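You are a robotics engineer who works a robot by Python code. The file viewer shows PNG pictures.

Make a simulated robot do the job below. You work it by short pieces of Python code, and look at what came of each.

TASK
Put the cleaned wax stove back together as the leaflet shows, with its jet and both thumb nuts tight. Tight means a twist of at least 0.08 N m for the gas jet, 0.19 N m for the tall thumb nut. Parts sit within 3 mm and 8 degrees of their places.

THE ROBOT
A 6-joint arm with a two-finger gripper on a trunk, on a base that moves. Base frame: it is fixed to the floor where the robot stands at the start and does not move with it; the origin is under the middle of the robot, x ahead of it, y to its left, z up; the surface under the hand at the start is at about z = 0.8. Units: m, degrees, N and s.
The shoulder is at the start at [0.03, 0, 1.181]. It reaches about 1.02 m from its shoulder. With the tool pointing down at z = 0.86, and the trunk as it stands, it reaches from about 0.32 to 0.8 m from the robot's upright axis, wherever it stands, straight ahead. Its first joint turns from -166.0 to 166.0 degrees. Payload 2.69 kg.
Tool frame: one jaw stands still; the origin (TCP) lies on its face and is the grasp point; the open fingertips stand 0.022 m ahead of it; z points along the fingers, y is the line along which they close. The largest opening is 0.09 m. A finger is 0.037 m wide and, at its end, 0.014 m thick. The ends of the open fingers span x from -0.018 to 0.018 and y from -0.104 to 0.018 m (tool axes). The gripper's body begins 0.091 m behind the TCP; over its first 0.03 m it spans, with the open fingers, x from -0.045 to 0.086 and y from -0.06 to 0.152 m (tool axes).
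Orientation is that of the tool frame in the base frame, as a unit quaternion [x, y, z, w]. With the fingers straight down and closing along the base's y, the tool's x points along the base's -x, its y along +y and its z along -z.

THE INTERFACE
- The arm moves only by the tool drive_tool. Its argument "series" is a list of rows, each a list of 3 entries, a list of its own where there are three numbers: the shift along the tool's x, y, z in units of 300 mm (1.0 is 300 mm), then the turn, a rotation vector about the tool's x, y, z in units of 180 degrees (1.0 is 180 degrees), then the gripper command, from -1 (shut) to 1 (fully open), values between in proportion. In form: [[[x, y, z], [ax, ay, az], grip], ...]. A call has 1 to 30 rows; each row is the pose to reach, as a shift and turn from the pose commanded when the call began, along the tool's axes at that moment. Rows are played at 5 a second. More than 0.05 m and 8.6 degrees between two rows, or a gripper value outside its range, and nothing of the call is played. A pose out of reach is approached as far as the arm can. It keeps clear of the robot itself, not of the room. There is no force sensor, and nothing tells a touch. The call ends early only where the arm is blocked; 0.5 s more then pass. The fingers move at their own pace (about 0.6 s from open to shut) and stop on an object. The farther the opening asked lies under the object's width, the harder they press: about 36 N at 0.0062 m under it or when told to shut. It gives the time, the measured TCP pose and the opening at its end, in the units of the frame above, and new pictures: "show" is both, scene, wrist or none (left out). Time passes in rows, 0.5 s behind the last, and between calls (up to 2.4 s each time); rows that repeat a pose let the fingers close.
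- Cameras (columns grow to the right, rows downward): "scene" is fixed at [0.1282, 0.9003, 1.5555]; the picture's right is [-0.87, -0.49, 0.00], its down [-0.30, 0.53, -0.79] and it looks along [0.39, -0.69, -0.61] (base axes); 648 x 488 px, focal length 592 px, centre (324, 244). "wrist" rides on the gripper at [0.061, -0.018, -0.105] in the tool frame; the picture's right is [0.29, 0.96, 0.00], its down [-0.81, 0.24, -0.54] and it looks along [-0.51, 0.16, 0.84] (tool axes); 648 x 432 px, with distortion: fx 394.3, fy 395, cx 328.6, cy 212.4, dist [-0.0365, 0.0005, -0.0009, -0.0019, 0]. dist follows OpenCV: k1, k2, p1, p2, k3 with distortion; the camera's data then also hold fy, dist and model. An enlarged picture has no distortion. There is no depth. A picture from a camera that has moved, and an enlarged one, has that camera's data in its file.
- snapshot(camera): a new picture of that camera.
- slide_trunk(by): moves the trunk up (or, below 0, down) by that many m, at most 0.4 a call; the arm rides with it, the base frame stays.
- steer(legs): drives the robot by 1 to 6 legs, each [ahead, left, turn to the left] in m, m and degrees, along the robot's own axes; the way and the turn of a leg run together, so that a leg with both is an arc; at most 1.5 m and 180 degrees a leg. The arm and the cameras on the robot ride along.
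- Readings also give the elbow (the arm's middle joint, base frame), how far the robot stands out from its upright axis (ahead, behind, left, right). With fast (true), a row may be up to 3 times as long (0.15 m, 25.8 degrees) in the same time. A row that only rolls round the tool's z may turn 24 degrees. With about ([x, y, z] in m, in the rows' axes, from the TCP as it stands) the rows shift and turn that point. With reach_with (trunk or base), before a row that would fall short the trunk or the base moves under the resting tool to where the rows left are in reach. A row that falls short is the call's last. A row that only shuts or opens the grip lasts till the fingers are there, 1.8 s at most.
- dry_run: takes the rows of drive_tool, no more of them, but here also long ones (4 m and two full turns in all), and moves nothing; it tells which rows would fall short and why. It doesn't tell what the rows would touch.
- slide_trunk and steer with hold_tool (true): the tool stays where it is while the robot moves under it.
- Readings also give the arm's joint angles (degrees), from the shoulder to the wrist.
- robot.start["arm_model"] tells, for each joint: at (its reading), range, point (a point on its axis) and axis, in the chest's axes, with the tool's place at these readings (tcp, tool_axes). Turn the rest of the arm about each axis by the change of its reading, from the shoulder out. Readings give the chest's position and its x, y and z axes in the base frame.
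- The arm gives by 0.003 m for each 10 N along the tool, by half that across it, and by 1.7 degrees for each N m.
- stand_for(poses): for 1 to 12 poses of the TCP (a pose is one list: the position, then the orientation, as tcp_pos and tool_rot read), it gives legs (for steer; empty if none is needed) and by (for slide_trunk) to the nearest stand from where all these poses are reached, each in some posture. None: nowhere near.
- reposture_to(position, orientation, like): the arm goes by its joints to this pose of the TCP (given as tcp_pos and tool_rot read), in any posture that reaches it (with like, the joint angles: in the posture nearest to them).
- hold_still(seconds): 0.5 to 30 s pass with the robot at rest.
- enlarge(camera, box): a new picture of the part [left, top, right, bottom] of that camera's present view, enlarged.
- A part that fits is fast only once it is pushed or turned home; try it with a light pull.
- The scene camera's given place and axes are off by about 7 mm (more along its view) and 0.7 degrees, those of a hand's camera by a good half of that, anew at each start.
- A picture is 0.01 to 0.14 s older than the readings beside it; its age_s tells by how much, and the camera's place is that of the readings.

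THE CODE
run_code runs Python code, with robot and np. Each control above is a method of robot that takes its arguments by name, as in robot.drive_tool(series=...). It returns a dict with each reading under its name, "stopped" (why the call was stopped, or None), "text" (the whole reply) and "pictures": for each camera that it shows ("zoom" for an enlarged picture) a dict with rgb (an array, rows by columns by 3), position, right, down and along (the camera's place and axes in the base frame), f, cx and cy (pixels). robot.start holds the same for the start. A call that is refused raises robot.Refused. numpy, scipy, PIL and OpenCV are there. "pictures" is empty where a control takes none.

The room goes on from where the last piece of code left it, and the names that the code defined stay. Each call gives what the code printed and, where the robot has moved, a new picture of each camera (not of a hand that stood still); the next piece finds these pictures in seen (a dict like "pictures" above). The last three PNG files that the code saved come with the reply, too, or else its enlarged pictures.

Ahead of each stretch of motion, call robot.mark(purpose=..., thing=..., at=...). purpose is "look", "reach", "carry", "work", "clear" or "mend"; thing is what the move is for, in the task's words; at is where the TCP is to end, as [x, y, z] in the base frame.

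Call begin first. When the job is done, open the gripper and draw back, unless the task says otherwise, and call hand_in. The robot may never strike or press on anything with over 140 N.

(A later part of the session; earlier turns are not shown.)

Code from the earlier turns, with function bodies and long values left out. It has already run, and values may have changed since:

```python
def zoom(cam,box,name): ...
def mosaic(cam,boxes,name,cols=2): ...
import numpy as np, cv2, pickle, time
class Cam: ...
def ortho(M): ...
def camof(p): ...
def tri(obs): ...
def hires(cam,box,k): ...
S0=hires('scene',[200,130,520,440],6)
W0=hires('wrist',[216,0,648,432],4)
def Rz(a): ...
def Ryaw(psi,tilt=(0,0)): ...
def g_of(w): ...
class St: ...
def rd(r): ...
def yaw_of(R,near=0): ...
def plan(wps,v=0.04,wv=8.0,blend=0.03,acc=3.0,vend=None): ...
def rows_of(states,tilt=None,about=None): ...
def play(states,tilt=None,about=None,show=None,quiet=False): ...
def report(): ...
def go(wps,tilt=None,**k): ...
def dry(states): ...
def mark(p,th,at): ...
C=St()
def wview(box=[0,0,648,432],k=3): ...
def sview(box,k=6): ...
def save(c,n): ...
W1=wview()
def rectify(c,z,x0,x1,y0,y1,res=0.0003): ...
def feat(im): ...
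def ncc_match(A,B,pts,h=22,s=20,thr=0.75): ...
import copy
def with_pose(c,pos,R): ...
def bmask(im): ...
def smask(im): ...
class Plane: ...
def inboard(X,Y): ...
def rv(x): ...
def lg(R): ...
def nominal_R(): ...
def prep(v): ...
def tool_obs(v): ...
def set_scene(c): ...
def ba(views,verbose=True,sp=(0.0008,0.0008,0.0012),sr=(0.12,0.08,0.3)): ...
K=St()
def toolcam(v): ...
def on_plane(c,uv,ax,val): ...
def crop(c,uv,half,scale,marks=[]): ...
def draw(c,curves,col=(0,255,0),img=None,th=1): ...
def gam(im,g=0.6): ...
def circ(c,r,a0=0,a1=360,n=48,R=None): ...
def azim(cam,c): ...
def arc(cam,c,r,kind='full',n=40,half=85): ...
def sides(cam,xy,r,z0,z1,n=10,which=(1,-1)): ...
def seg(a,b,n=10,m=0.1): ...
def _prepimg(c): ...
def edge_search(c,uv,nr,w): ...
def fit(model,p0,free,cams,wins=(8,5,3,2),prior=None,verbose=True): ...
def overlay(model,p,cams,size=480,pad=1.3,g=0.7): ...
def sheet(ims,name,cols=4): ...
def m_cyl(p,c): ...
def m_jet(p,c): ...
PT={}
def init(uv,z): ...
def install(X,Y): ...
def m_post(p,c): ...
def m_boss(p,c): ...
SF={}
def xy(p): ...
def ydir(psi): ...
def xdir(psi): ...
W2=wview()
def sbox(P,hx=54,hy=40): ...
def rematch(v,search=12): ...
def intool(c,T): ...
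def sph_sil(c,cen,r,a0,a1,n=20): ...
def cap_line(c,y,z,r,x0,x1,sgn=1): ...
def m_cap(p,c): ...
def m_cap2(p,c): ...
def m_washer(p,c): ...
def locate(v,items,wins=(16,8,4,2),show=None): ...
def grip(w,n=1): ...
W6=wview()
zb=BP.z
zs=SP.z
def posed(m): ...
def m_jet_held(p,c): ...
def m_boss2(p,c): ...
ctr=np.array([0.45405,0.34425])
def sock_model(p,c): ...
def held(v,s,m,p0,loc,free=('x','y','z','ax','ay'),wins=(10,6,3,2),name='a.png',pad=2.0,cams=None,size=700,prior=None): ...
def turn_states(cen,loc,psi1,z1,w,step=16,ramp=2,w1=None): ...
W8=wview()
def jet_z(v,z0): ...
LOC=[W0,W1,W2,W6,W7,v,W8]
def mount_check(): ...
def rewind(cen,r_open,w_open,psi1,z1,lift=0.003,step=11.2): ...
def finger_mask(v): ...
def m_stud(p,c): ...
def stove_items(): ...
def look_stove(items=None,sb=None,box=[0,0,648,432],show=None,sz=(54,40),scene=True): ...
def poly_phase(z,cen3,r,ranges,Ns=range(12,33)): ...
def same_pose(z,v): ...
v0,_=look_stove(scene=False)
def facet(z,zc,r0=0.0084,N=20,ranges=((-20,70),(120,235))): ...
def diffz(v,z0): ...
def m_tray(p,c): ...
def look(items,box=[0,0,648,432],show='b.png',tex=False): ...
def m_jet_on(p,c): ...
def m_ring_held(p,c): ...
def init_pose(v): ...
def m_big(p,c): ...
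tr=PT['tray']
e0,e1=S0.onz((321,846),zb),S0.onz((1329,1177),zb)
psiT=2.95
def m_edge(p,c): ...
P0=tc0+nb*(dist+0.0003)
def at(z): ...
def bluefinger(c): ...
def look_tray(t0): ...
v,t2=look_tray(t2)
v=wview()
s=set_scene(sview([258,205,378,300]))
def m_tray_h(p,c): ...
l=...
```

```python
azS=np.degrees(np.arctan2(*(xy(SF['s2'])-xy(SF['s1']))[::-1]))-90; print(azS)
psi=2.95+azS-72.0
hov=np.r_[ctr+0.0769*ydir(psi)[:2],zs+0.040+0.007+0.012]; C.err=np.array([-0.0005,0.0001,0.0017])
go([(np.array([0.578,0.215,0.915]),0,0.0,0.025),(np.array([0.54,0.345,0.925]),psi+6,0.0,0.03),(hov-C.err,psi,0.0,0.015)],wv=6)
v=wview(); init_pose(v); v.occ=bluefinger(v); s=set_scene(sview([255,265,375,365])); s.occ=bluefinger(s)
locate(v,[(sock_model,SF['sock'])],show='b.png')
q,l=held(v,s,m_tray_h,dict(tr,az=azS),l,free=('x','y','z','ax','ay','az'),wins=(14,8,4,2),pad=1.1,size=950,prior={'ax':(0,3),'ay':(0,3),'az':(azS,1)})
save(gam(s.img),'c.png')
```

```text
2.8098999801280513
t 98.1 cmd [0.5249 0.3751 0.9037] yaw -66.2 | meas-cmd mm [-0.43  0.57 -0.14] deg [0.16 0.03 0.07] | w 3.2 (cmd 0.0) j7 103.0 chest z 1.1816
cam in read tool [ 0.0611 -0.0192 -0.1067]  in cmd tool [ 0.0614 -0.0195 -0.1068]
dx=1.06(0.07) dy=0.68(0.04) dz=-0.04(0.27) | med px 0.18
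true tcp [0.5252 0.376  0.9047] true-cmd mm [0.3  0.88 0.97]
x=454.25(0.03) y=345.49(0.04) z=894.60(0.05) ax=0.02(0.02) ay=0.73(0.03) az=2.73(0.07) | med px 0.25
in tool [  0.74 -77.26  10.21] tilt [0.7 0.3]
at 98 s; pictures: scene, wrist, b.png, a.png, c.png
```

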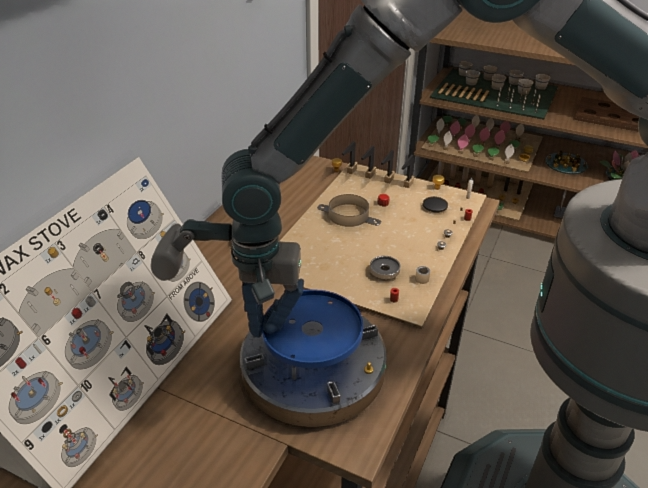

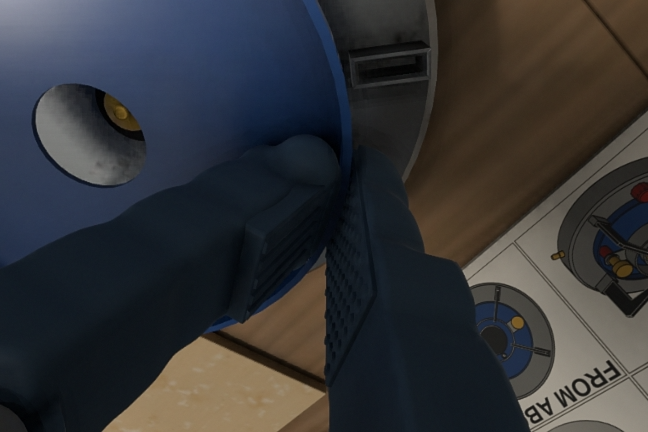

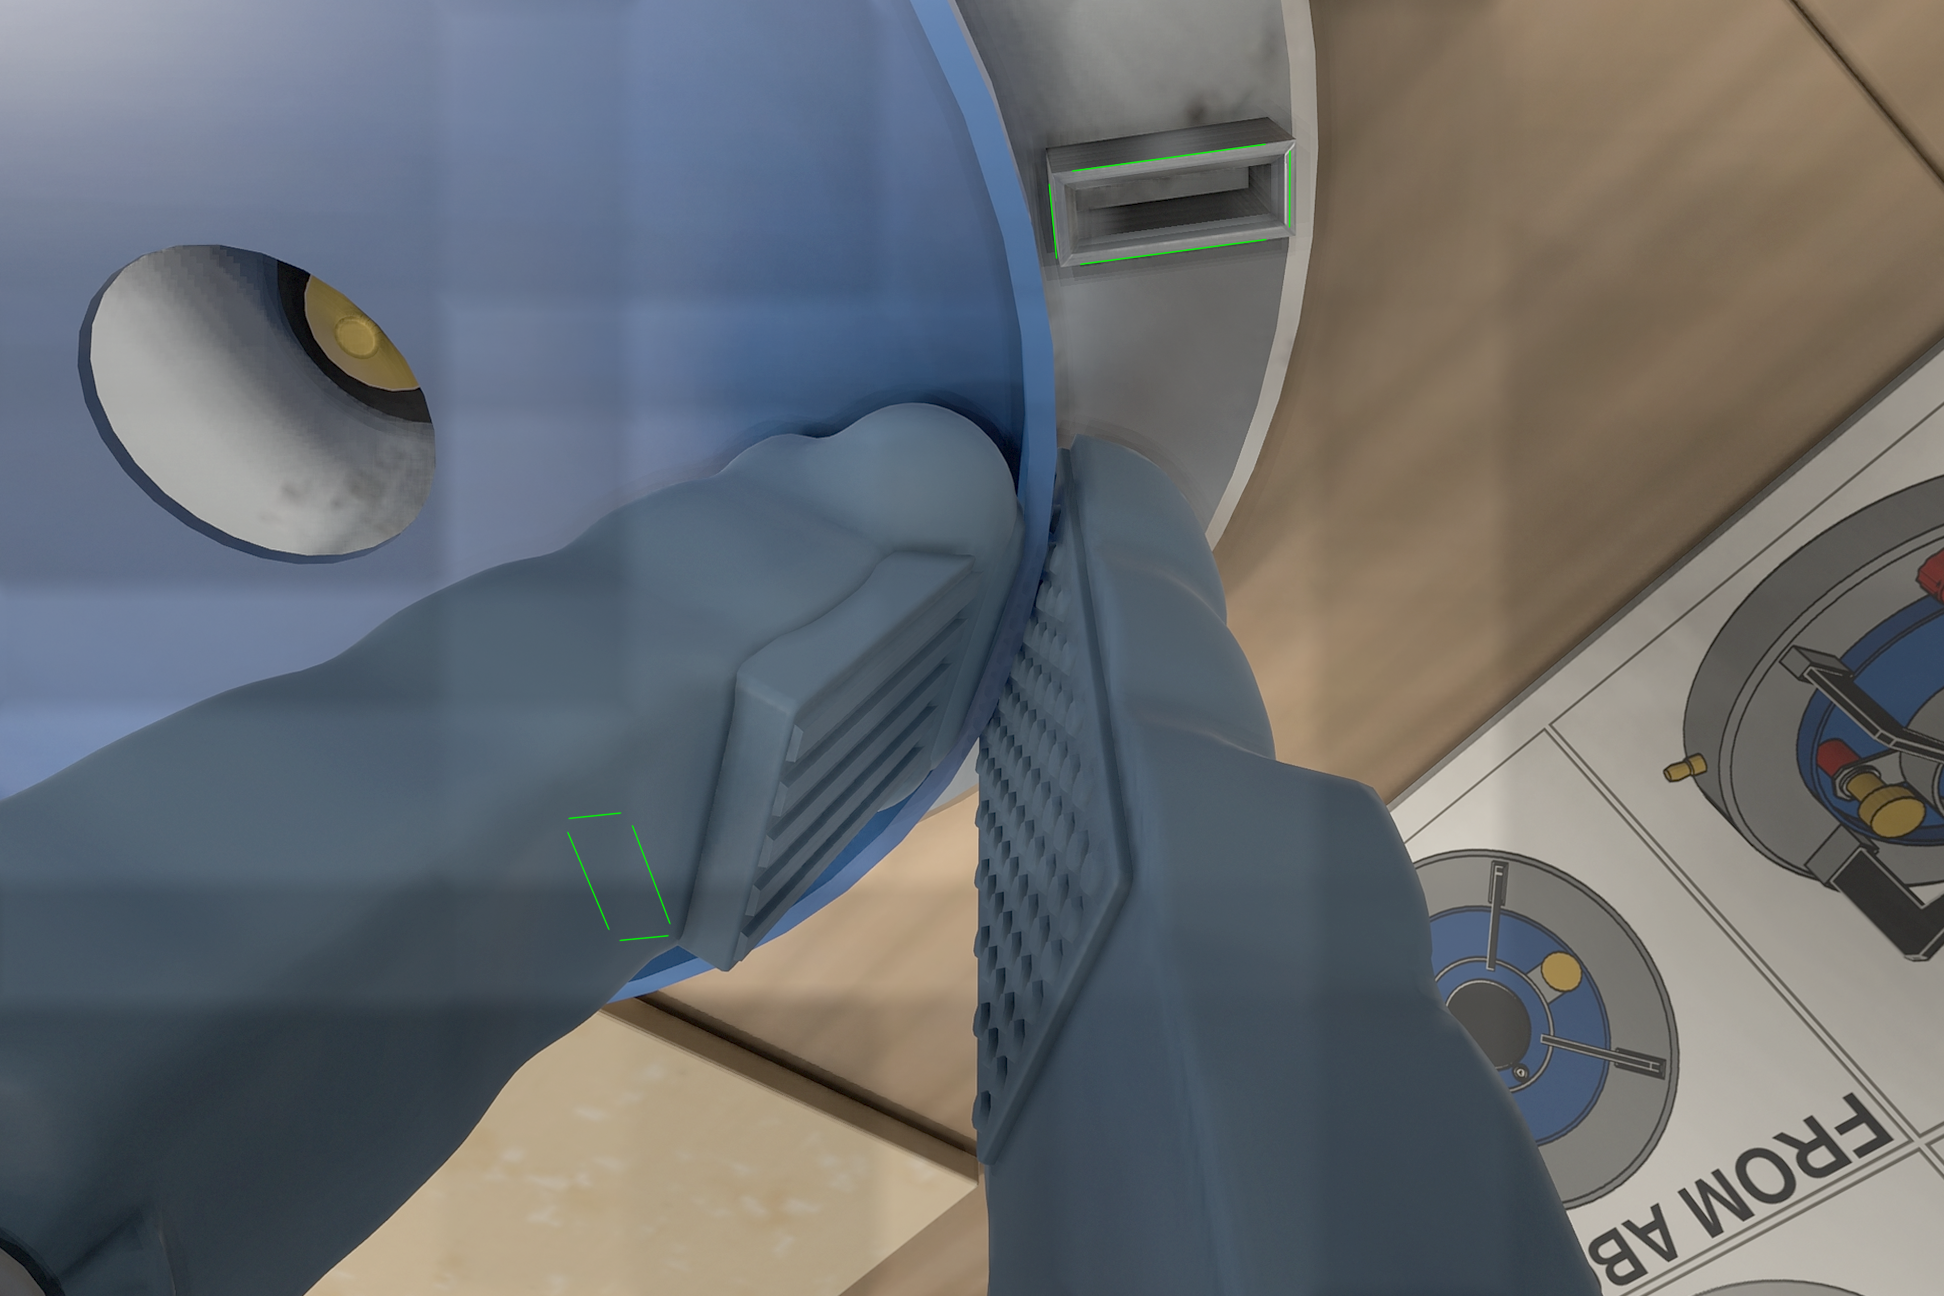

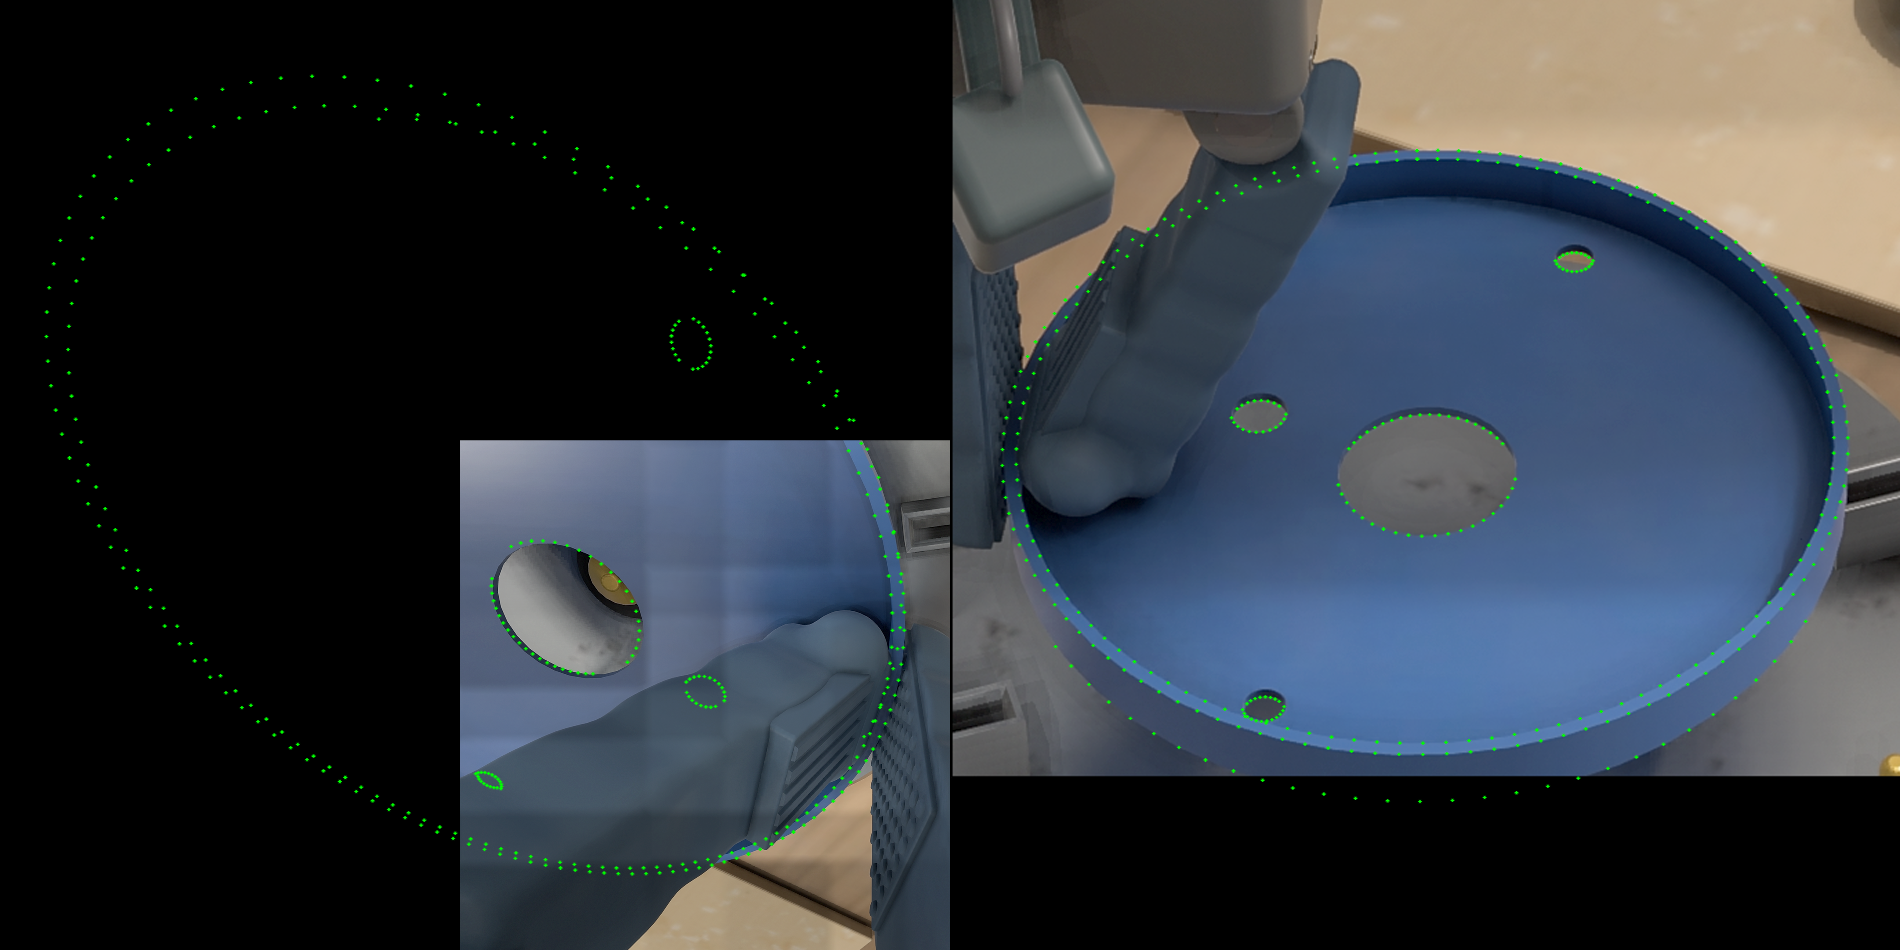

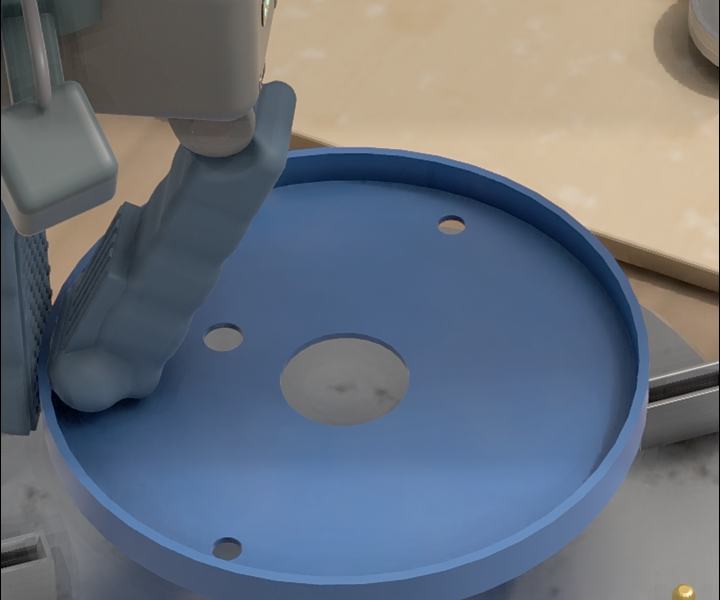

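```python
def m_rim(p,c):
    o=(p['x'],p['y']); return [arc(c,(*o,p['z']),p['r0'],n=200),arc(c,(*o,p['z']-p['d']),p['r1'],n=200)]
for u in LOC[3:]:
    if getattr(u,'occ',None) is None: u.occ=finger_mask(u)
SF['rim']=fit(m_rim,dict(x=ctr[0],y=ctr[1],z=zs,r0=0.1135,r1=0.1165,d=0.003),['x','y','r0','r1','d'],[S0,W6,W8,LOC[-5]],wins=(10,6,3))
def m_jettip(p,c): return [arc(c,(ctr[0],ctr[1],zs+0.008+0.018),0.0024),arc(c,(ctr[0],ctr[1],zs+0.008+0.0121),0.00835,'back',half=70)]
init_pose(v); v.occ=None
def only(m,mask): return lambda p,c:[P for P in (Q[mask(c,Q)] for Q in m(p,c)) if len(P)>3]
vis=lambda c,Q:(lambda uv:(uv[:,0]>1080)&(uv[:,1]<500)&(uv[:,1]>0))(v0.proj(Q))
v0=copy.copy(v)
locate(v,[(lambda p,c:sock_model(p,c)[:4],SF['sock']),(only(m_rim,vis),SF['rim']),(m_jettip,{})],wins=(10,6,3,2),show='b.png')
v.occ=bluefinger(v)&(np.arange(1296)[:,None]>400)&((np.arange(1944)[None,:]>1062)|(np.arange(1296)[:,None]>1000-0.6*np.arange(1944)[None,:]))
print('scene only'); qs=fit(posed(m_tray_h),dict(q),['x','y','z','ax','ay','az'],[s],wins=(4,3,2))
print('wrist only'); qw=fit(posed(m_tray_h),dict(q),['x','y','z','ax','ay'],[v],wins=(8,4,2))
print('both'); q,l=held(v,s,m_tray_h,dict(tr,az=azS),[0,-0.0769,0.0115],free=('x','y','z','ax','ay','az'),wins=(8,4,2),pad=1.1,size=950)
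```

```text
x=454.15(0.01) y=344.28(0.01) r0=110.89(0.01) r1=114.87(0.01) d=4.17(0.02) | med px 0.31
dx=0.84(0.01) dy=0.35(0.02) dz=-0.07(0.03) | med px 0.38
true tcp [0.525  0.3757 0.9047] true-cmd mm [0.09 0.55 0.93]
scene only
x=455.02(0.10) y=343.83(0.19) z=892.74(0.22) ax=-0.19(0.03) ay=0.70(0.03) az=2.74(0.06) | med px 0.22
wrist only
x=454.79(0.02) y=344.58(0.02) z=893.18(0.03) ax=-0.13(0.07) ay=0.73(0.04) | med px 0.24
both
x=454.65(0.02) y=344.64(0.02) z=893.55(0.04) ax=-0.10(0.02) ay=0.81(0.02) az=2.69(0.07) | med px 0.24
in tool [  0.01 -76.9   11.23] tilt [0.8 0.2]
at 98 s; pictures: b.png, a.png
```

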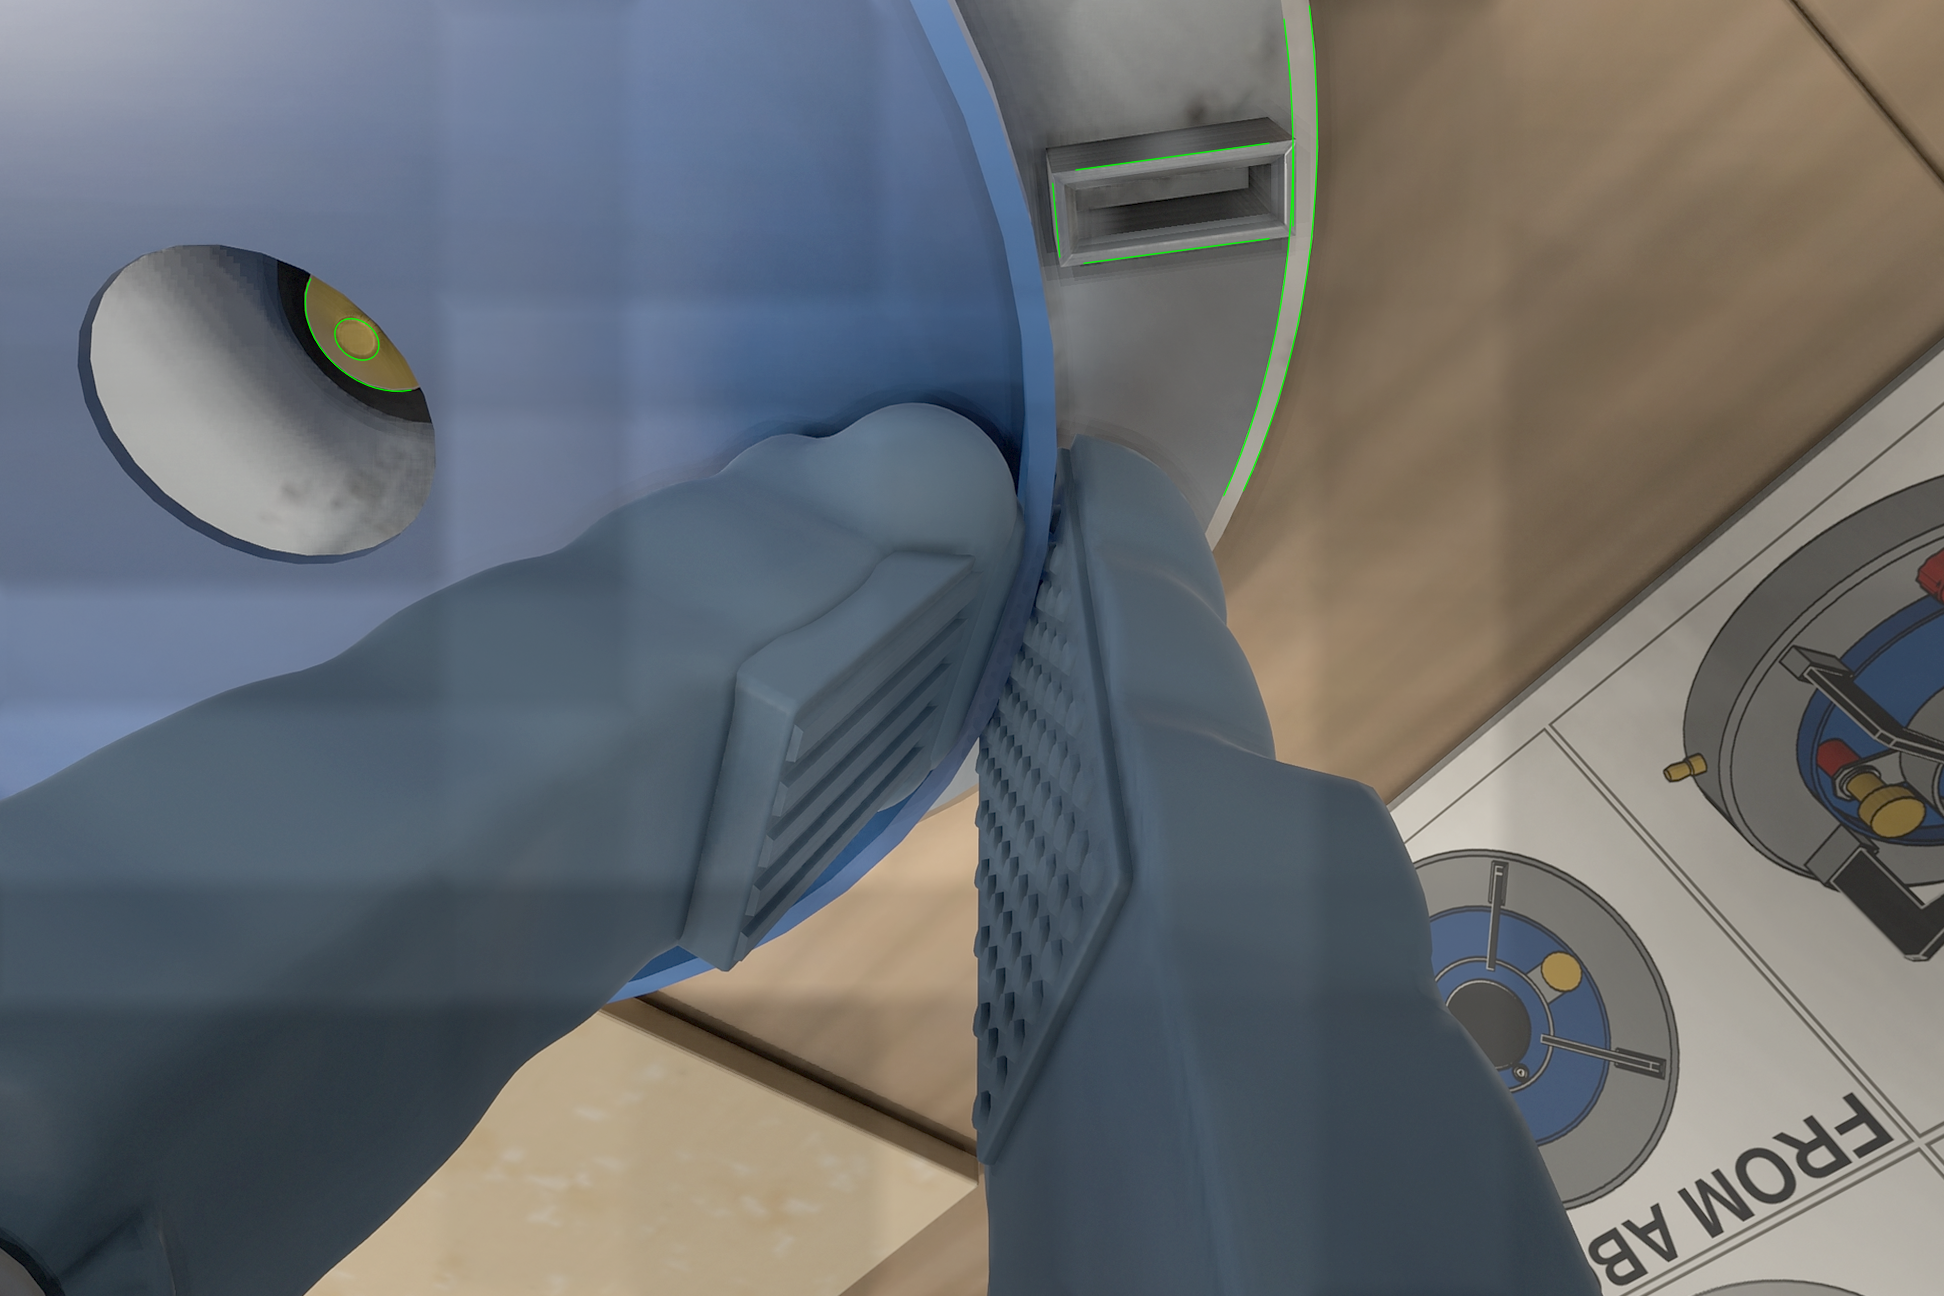

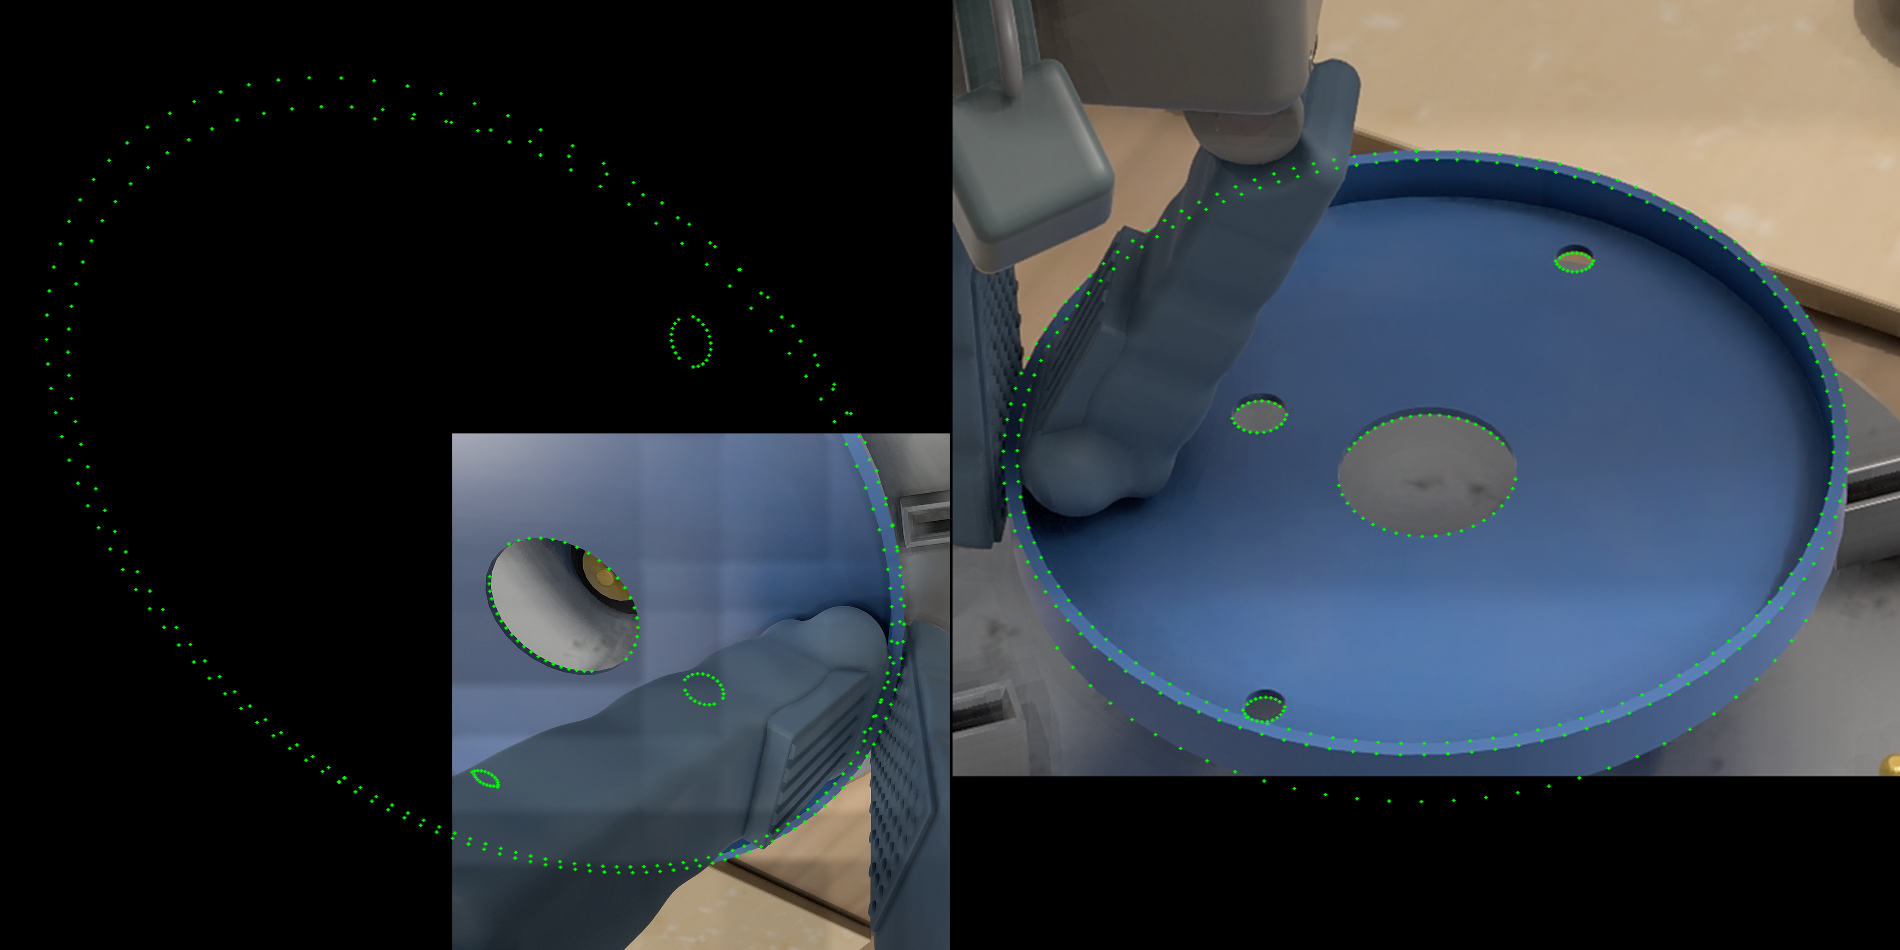

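```python
d=np.array([-0.00065,-0.00025,0])
go([(C.p+d+[0,0,-0.004],psi+0.1,0.0,0.004),(C.p+d+[0,0,-0.013],psi+0.1,0.0,0.004)],acc=2)
s=set_scene(sview([255,275,375,370])); s.occ=bluefinger(s)
qs=fit(posed(m_tray_h),dict(q,x=ctr[0],y=ctr[1],z=q['z']-0.0125),['x','y','z','ax','ay','az'],[s],wins=(6,3,2),prior={'x':(ctr[0],0.0004),'y':(ctr[1],0.0004)})
save(gam(crop(s,(360,290),(360,280),2).img),'a.png')
```

```text
t 99.3 cmd [0.5243 0.3749 0.8907] yaw -66.1 | meas-cmd mm [0.02 0.52 1.06] deg [ 0.22  0.13 -0.03] | w 3.2 (cmd 0.0) j7 103.0 chest z 1.1816
x=454.20(0.06) y=344.21(0.10) z=881.10(0.12) ax=-0.11(0.03) ay=0.72(0.03) az=2.83(0.06) | med px 0.24
at 99 s; pictures: scene, wrist, a.png
```

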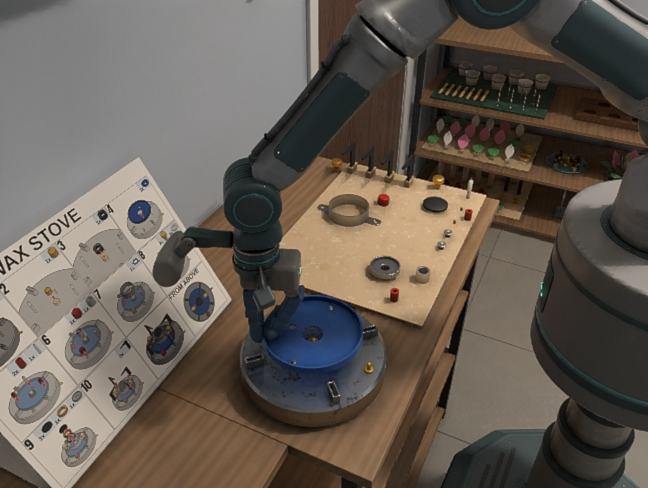

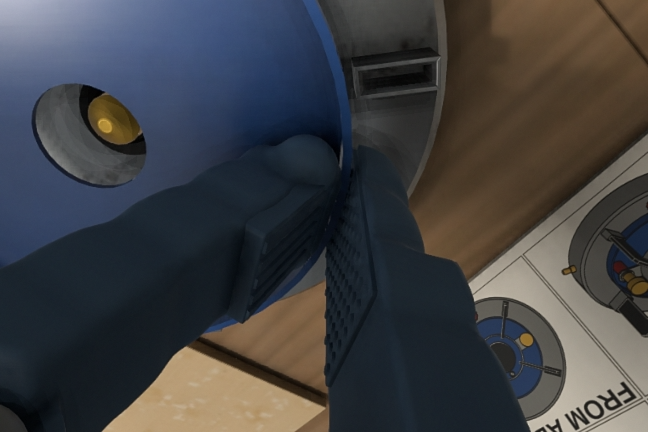

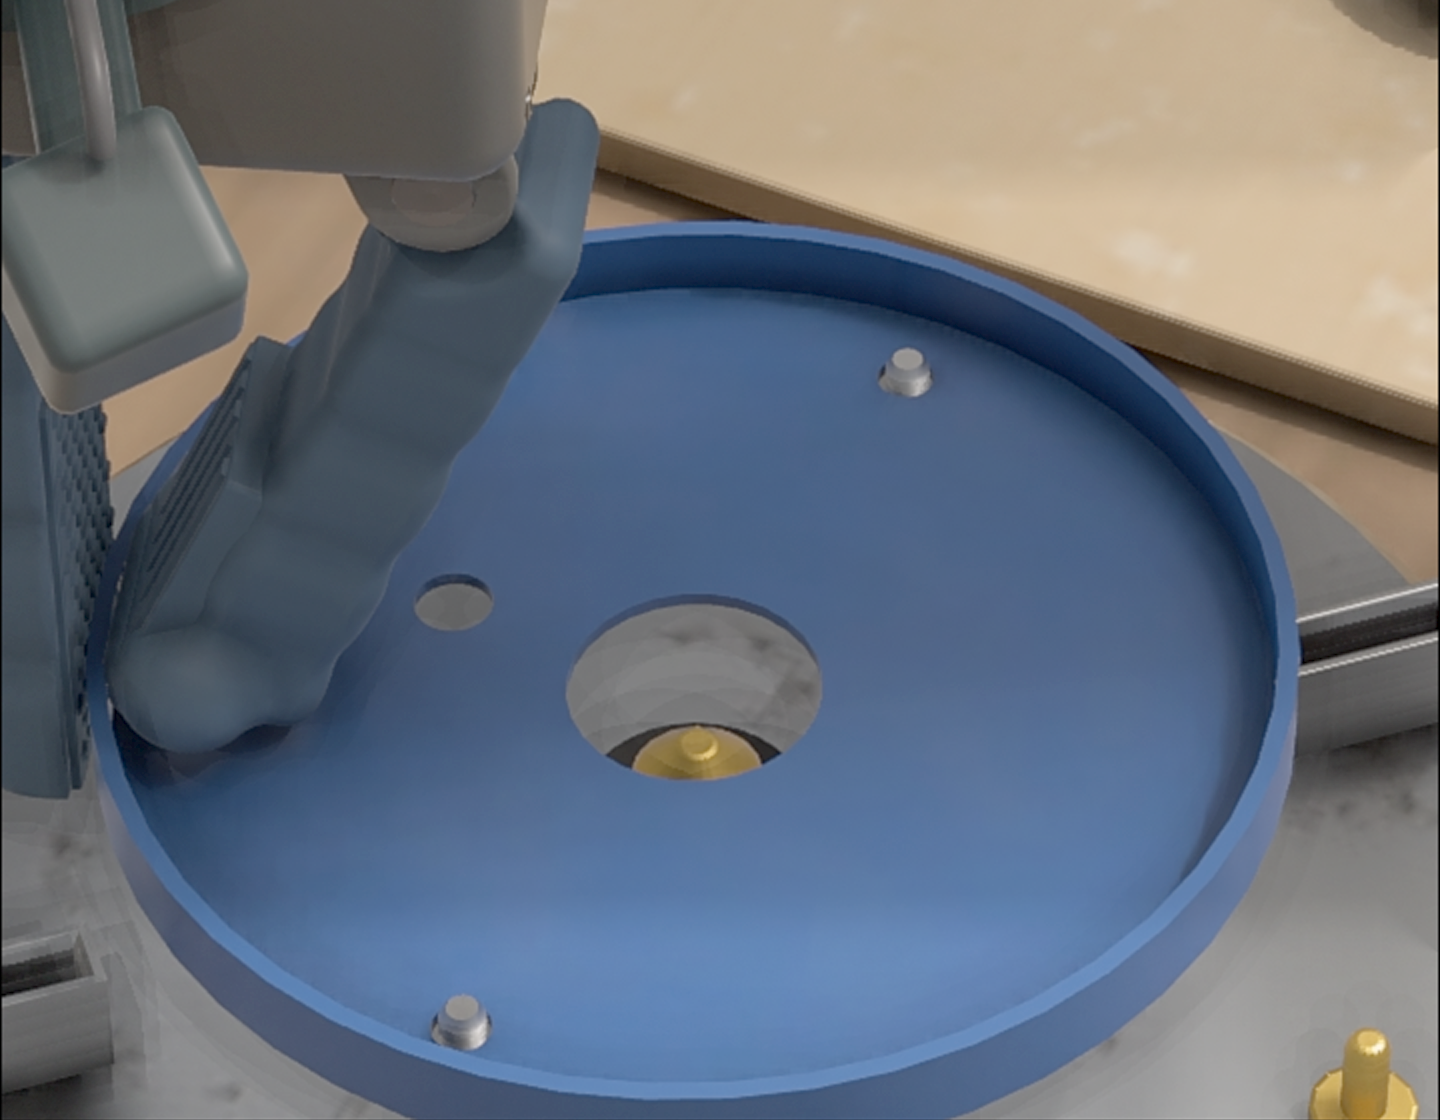

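```python
y=ydir(C.psi); tl=np.array([y[1],-y[0]])*3.0
go([(np.r_[C.p[:2]-0.0006*y[:2],0.8680],C.psi,0.0,0.005)],tilt=tl,acc=2)
mark('clear','blue drip tray',C.p+[0,0,0.05])
play([np.r_[C.p+0.0004*y,C.psi,0.008],np.r_[C.p+0.0015*y,C.psi,0.008]])
s=set_scene(sview([255,285,375,385])); s.occ=bluefinger(s)
qs=fit(posed(m_tray_h),dict(q,x=ctr[0],y=ctr[1],z=zs,ax=0,ay=0),['x','y','z','ax','ay','az'],[s],wins=(6,3,2),prior={'x':(ctr[0],0.0004),'y':(ctr[1],0.0004)})
save(gam(crop(s,(360,290),(360,280),2).img),'a.png')
```

```text
t 101.0 cmd [0.5237 0.3746 0.868 ] yaw -66.1 | meas-cmd mm [-1.33 -0.24  0.9 ] deg [-0.07  0.09  0.06] | w 3.2 (cmd 0.0) j7 104.7 chest z 1.1816
t 101.6 cmd [0.5251 0.3752 0.868 ] yaw -66.1 | meas-cmd mm [-1.81  0.35  3.  ] deg [-0.07  0.09  0.06] | w 8.0 (cmd 8.0) j7 104.6 chest z 1.1816
x=453.96(0.06) y=344.02(0.10) z=847.21(0.13) ax=0.07(0.03) ay=0.01(0.04) az=2.71(0.06) | med px 0.23
at 102 s; pictures: scene, wrist, a.png
```

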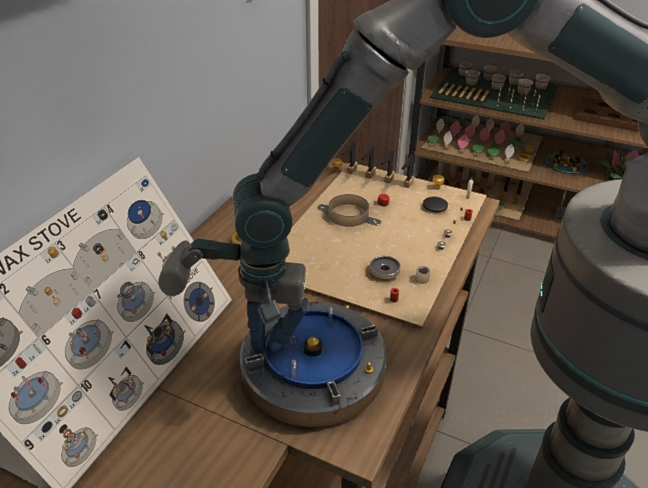

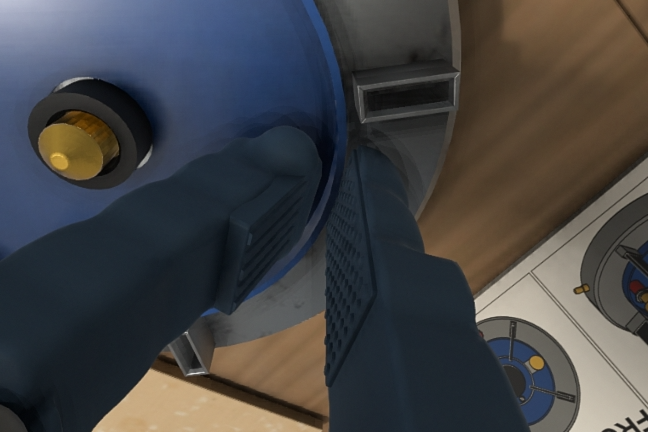

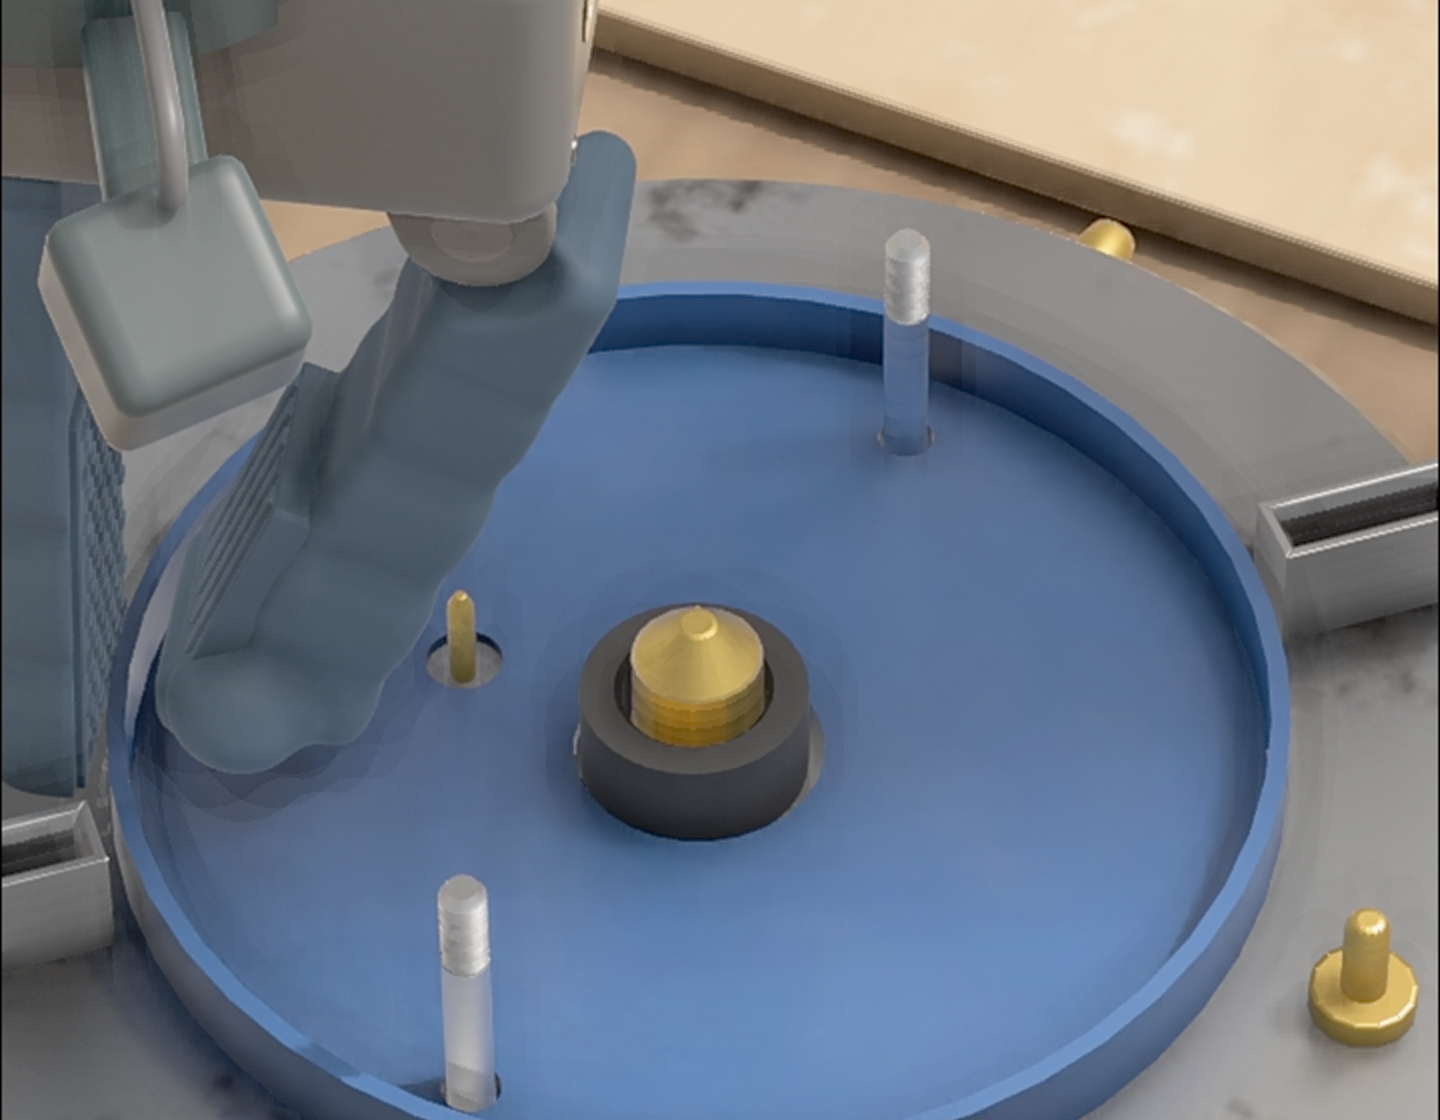

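```python
SF['tray']=dict(tr,x=0.4542,y=0.3437,z=zs,az=2.7)
ims=[]
PT['sp1']=fit(m_cyl,dict(PT['sp1'],**init((1165,1018),zb)),['x','y','r','h','ri'],[S0,W2]); ims+=overlay(m_cyl,PT['sp1'],[S0],size=390)
PT['sp2']=fit(m_cyl,dict(PT['sp1'],**init((1606,533),zb)),['x','y'],[S0]); ims+=overlay(m_cyl,PT['sp2'],[S0],size=390)
PT['tube']=fit(m_cyl,dict(PT['tube'],**init((1335,894),zb)),['x','y','r','h','ri'],[S0,W2],wins=(5,3,2)); ims+=overlay(m_cyl,PT['tube'],[S0],size=390)
for n in ('w1','w2'):
    q=K.FP[n]; PT[n]=fit(m_washer,dict(PT[n],x=q[0],y=q[1],z=zb),['x','y','h','t','r','ri'],[S0,W1,W2],wins=(6,4,2))
def m_ign(p,c):
    xy_=(p['x'],p['y']); z=p['z']
    return sides(c,xy_,p['r'],z+0.003,z+p['h']-0.002,n=24)+[arc(c,(*xy_,z),p['r'],'front',half=60),arc(c,(*xy_,z+p['h']),p['r']-0.0008,'back',half=60),arc(c,(*xy_,z+p['h1']),p['r'],'front',half=60)]+sides(c,xy_,0.0008,z+p['h']+0.002,z+p['h']+0.005,n=4)
PT['ign']=fit(m_ign,dict(init((1609,407),zb),r=0.004,h=0.042,h1=0.015),['x','y','r','h','h1'],[S0],wins=(5,3,2)); ims+=overlay(m_ign,PT['ign'],[S0],size=390)
def m_knob(p,c):
    xy_=(p['x'],p['y']); z=p['z']
    return [arc(c,(*xy_,z+p['h']),p['rt']),arc(c,(*xy_,z),p['r'],'front',half=70)]+sides(c,xy_,p['r'],z+0.002,z+0.012)
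PT['knob']=fit(m_knob,dict(init((1101,441),zb),r=0.0122,rt=0.0115,h=0.017),['x','y','r','h','rt'],[S0,W0],wins=(6,3,2)); ims+=overlay(m_knob,PT['knob'],[S0,W0],size=390)
def m_shield(p,c):
    x,y,z=p['x'],p['y'],p['z']; R=Rz(p['az']); o=np.array([x,y,z+p['t']])
    cu=[arc(c,(x,y,z+p['h']),p['r'],n=80),arc(c,(x,y,z+p['h']),p['ri'],n=80),arc(c,(x,y,z),p['r'],'front',n=40,half=40),arc(c,(x,y,z),p['ri'],'back',n=40,half=40)]
    for sg in(1,-1):
        cu.append(arc(c,o+R@[0,sg*p['ds'],0],p['rs'],'front',n=24,half=80))
        for sx in(1,-1): cu.append(seg(o+R@[sx*p['w'],sg*0.056,0],o+R@[sx*p['w'],sg*0.069,0],6))
    return cu
a,b=K.FP['shield hole near'],K.FP['shield hole far']; o=(a+b)/2
PT['shield']=fit(m_shield,dict(x=o[0],y=o[1],z=zb,az=np.degrees(np.arctan2(*(b-a)[1::-1]))-90,t=0.0018,h=0.026,r=0.043,ri=0.0412,ds=0.063,rs=0.0037,w=0.011),['x','y','az','t','h','r','ri','ds','rs','w'],[S0,W0,W1],wins=(10,6,3,2)); ims+=overlay(m_shield,PT['shield'],[S0,W0],size=390,pad=1.05)
ims.append(gam(crop(S0,(1618,350),70,390/140).img))
sheet(ims,'a.png',5)
```

```text
x=400.99(0.02) y=141.46(0.03) r=7.84(0.02) h=21.39(0.03) ri=3.38(0.03) | med px 0.26
x=363.06(0.04) y=-167.81(0.07) | med px 0.26
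x=376.72(0.02) y=64.31(0.02) r=12.95(0.02) h=21.97(0.02) ri=10.13(0.02) | med px 0.12
x=378.06(0.02) y=-43.79(0.01) h=11.08(0.04) t=2.49(0.07) r=8.75(0.01) ri=3.54(0.02) | med px 0.19
x=380.29(0.02) y=-88.61(0.01) h=11.13(0.04) t=-0.00(0.07) r=8.74(0.01) ri=3.62(0.02) | med px 0.22
x=388.00(0.05) y=-248.65(0.13) r=4.46(0.04) h=41.45(0.13) h1=16.87(0.11) | med px 0.23
x=546.54(0.03) y=-135.62(0.04) r=13.24(0.03) h=17.17(0.06) rt=12.65(0.03) | med px 0.31
x=593.86(0.02) y=-58.18(0.01) az=-87.16(0.03) t=1.58(0.06) h=25.99(0.02) r=43.42(0.02) ri=40.94(0.01) ds=62.95(0.05) rs=3.47(0.05) w=11.27(0.04) | med px 0.10
at 102 s; pictures: a.png
```

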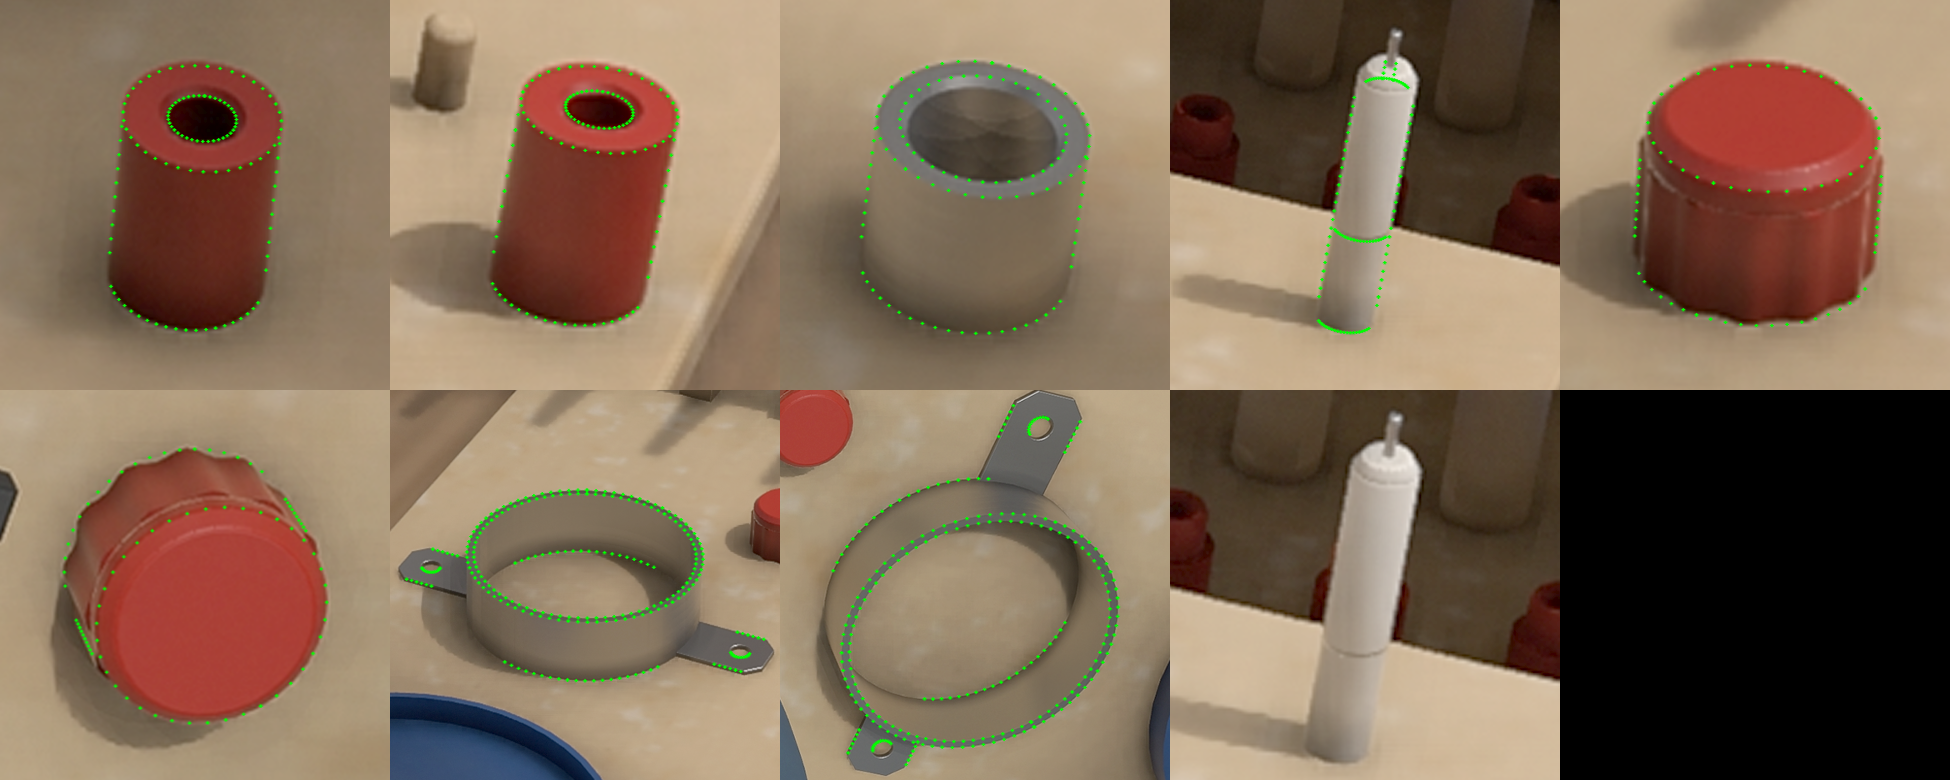

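```python
def P3(p): return np.array([p['x'],p['y'],p['z']])
sp=PT['sp1']; psi=azS
C.err=np.array([-0.0007,0.0003,0.0015])
gp=P3(sp)+ydir(psi)*0.0085+[0,0,0.027]
mark('reach','red spacer',gp)
go([(C.p+[0,0,0.035],C.psi,0.008,0.02),(np.array([0.50,0.32,0.93]),-50,0.012),(np.r_[gp[:2]+[0.008,0.02],0.905],psi-4,0.025),(gp+[0,0,0.026]-C.err,psi,0.025,0.025)],tilt=(0,0))
v=look([(m_cyl,PT['sp1']),(m_cyl,PT['tube']),(m_rim,SF['rim'])])
```

```text
t 105.0 cmd [0.4013 0.1496 0.8639] yaw 2.8 | meas-cmd mm [-0.17  0.65  2.46] deg [ 0.    0.   -0.06] | w 24.8 (cmd 25.0) j7 19.0 chest z 1.1815
cam in read tool [ 0.0615 -0.0182 -0.1045]  in cmd tool [ 0.0617 -0.0174 -0.107 ]
dx=-0.96(0.02) dy=0.28(0.01) dz=0.09(0.02) | med px 0.38
true tcp [0.4    0.1503 0.866 ] true-cmd mm [-1.29  0.69  2.07]
at 105 s; pictures: scene, wrist, b.png
```

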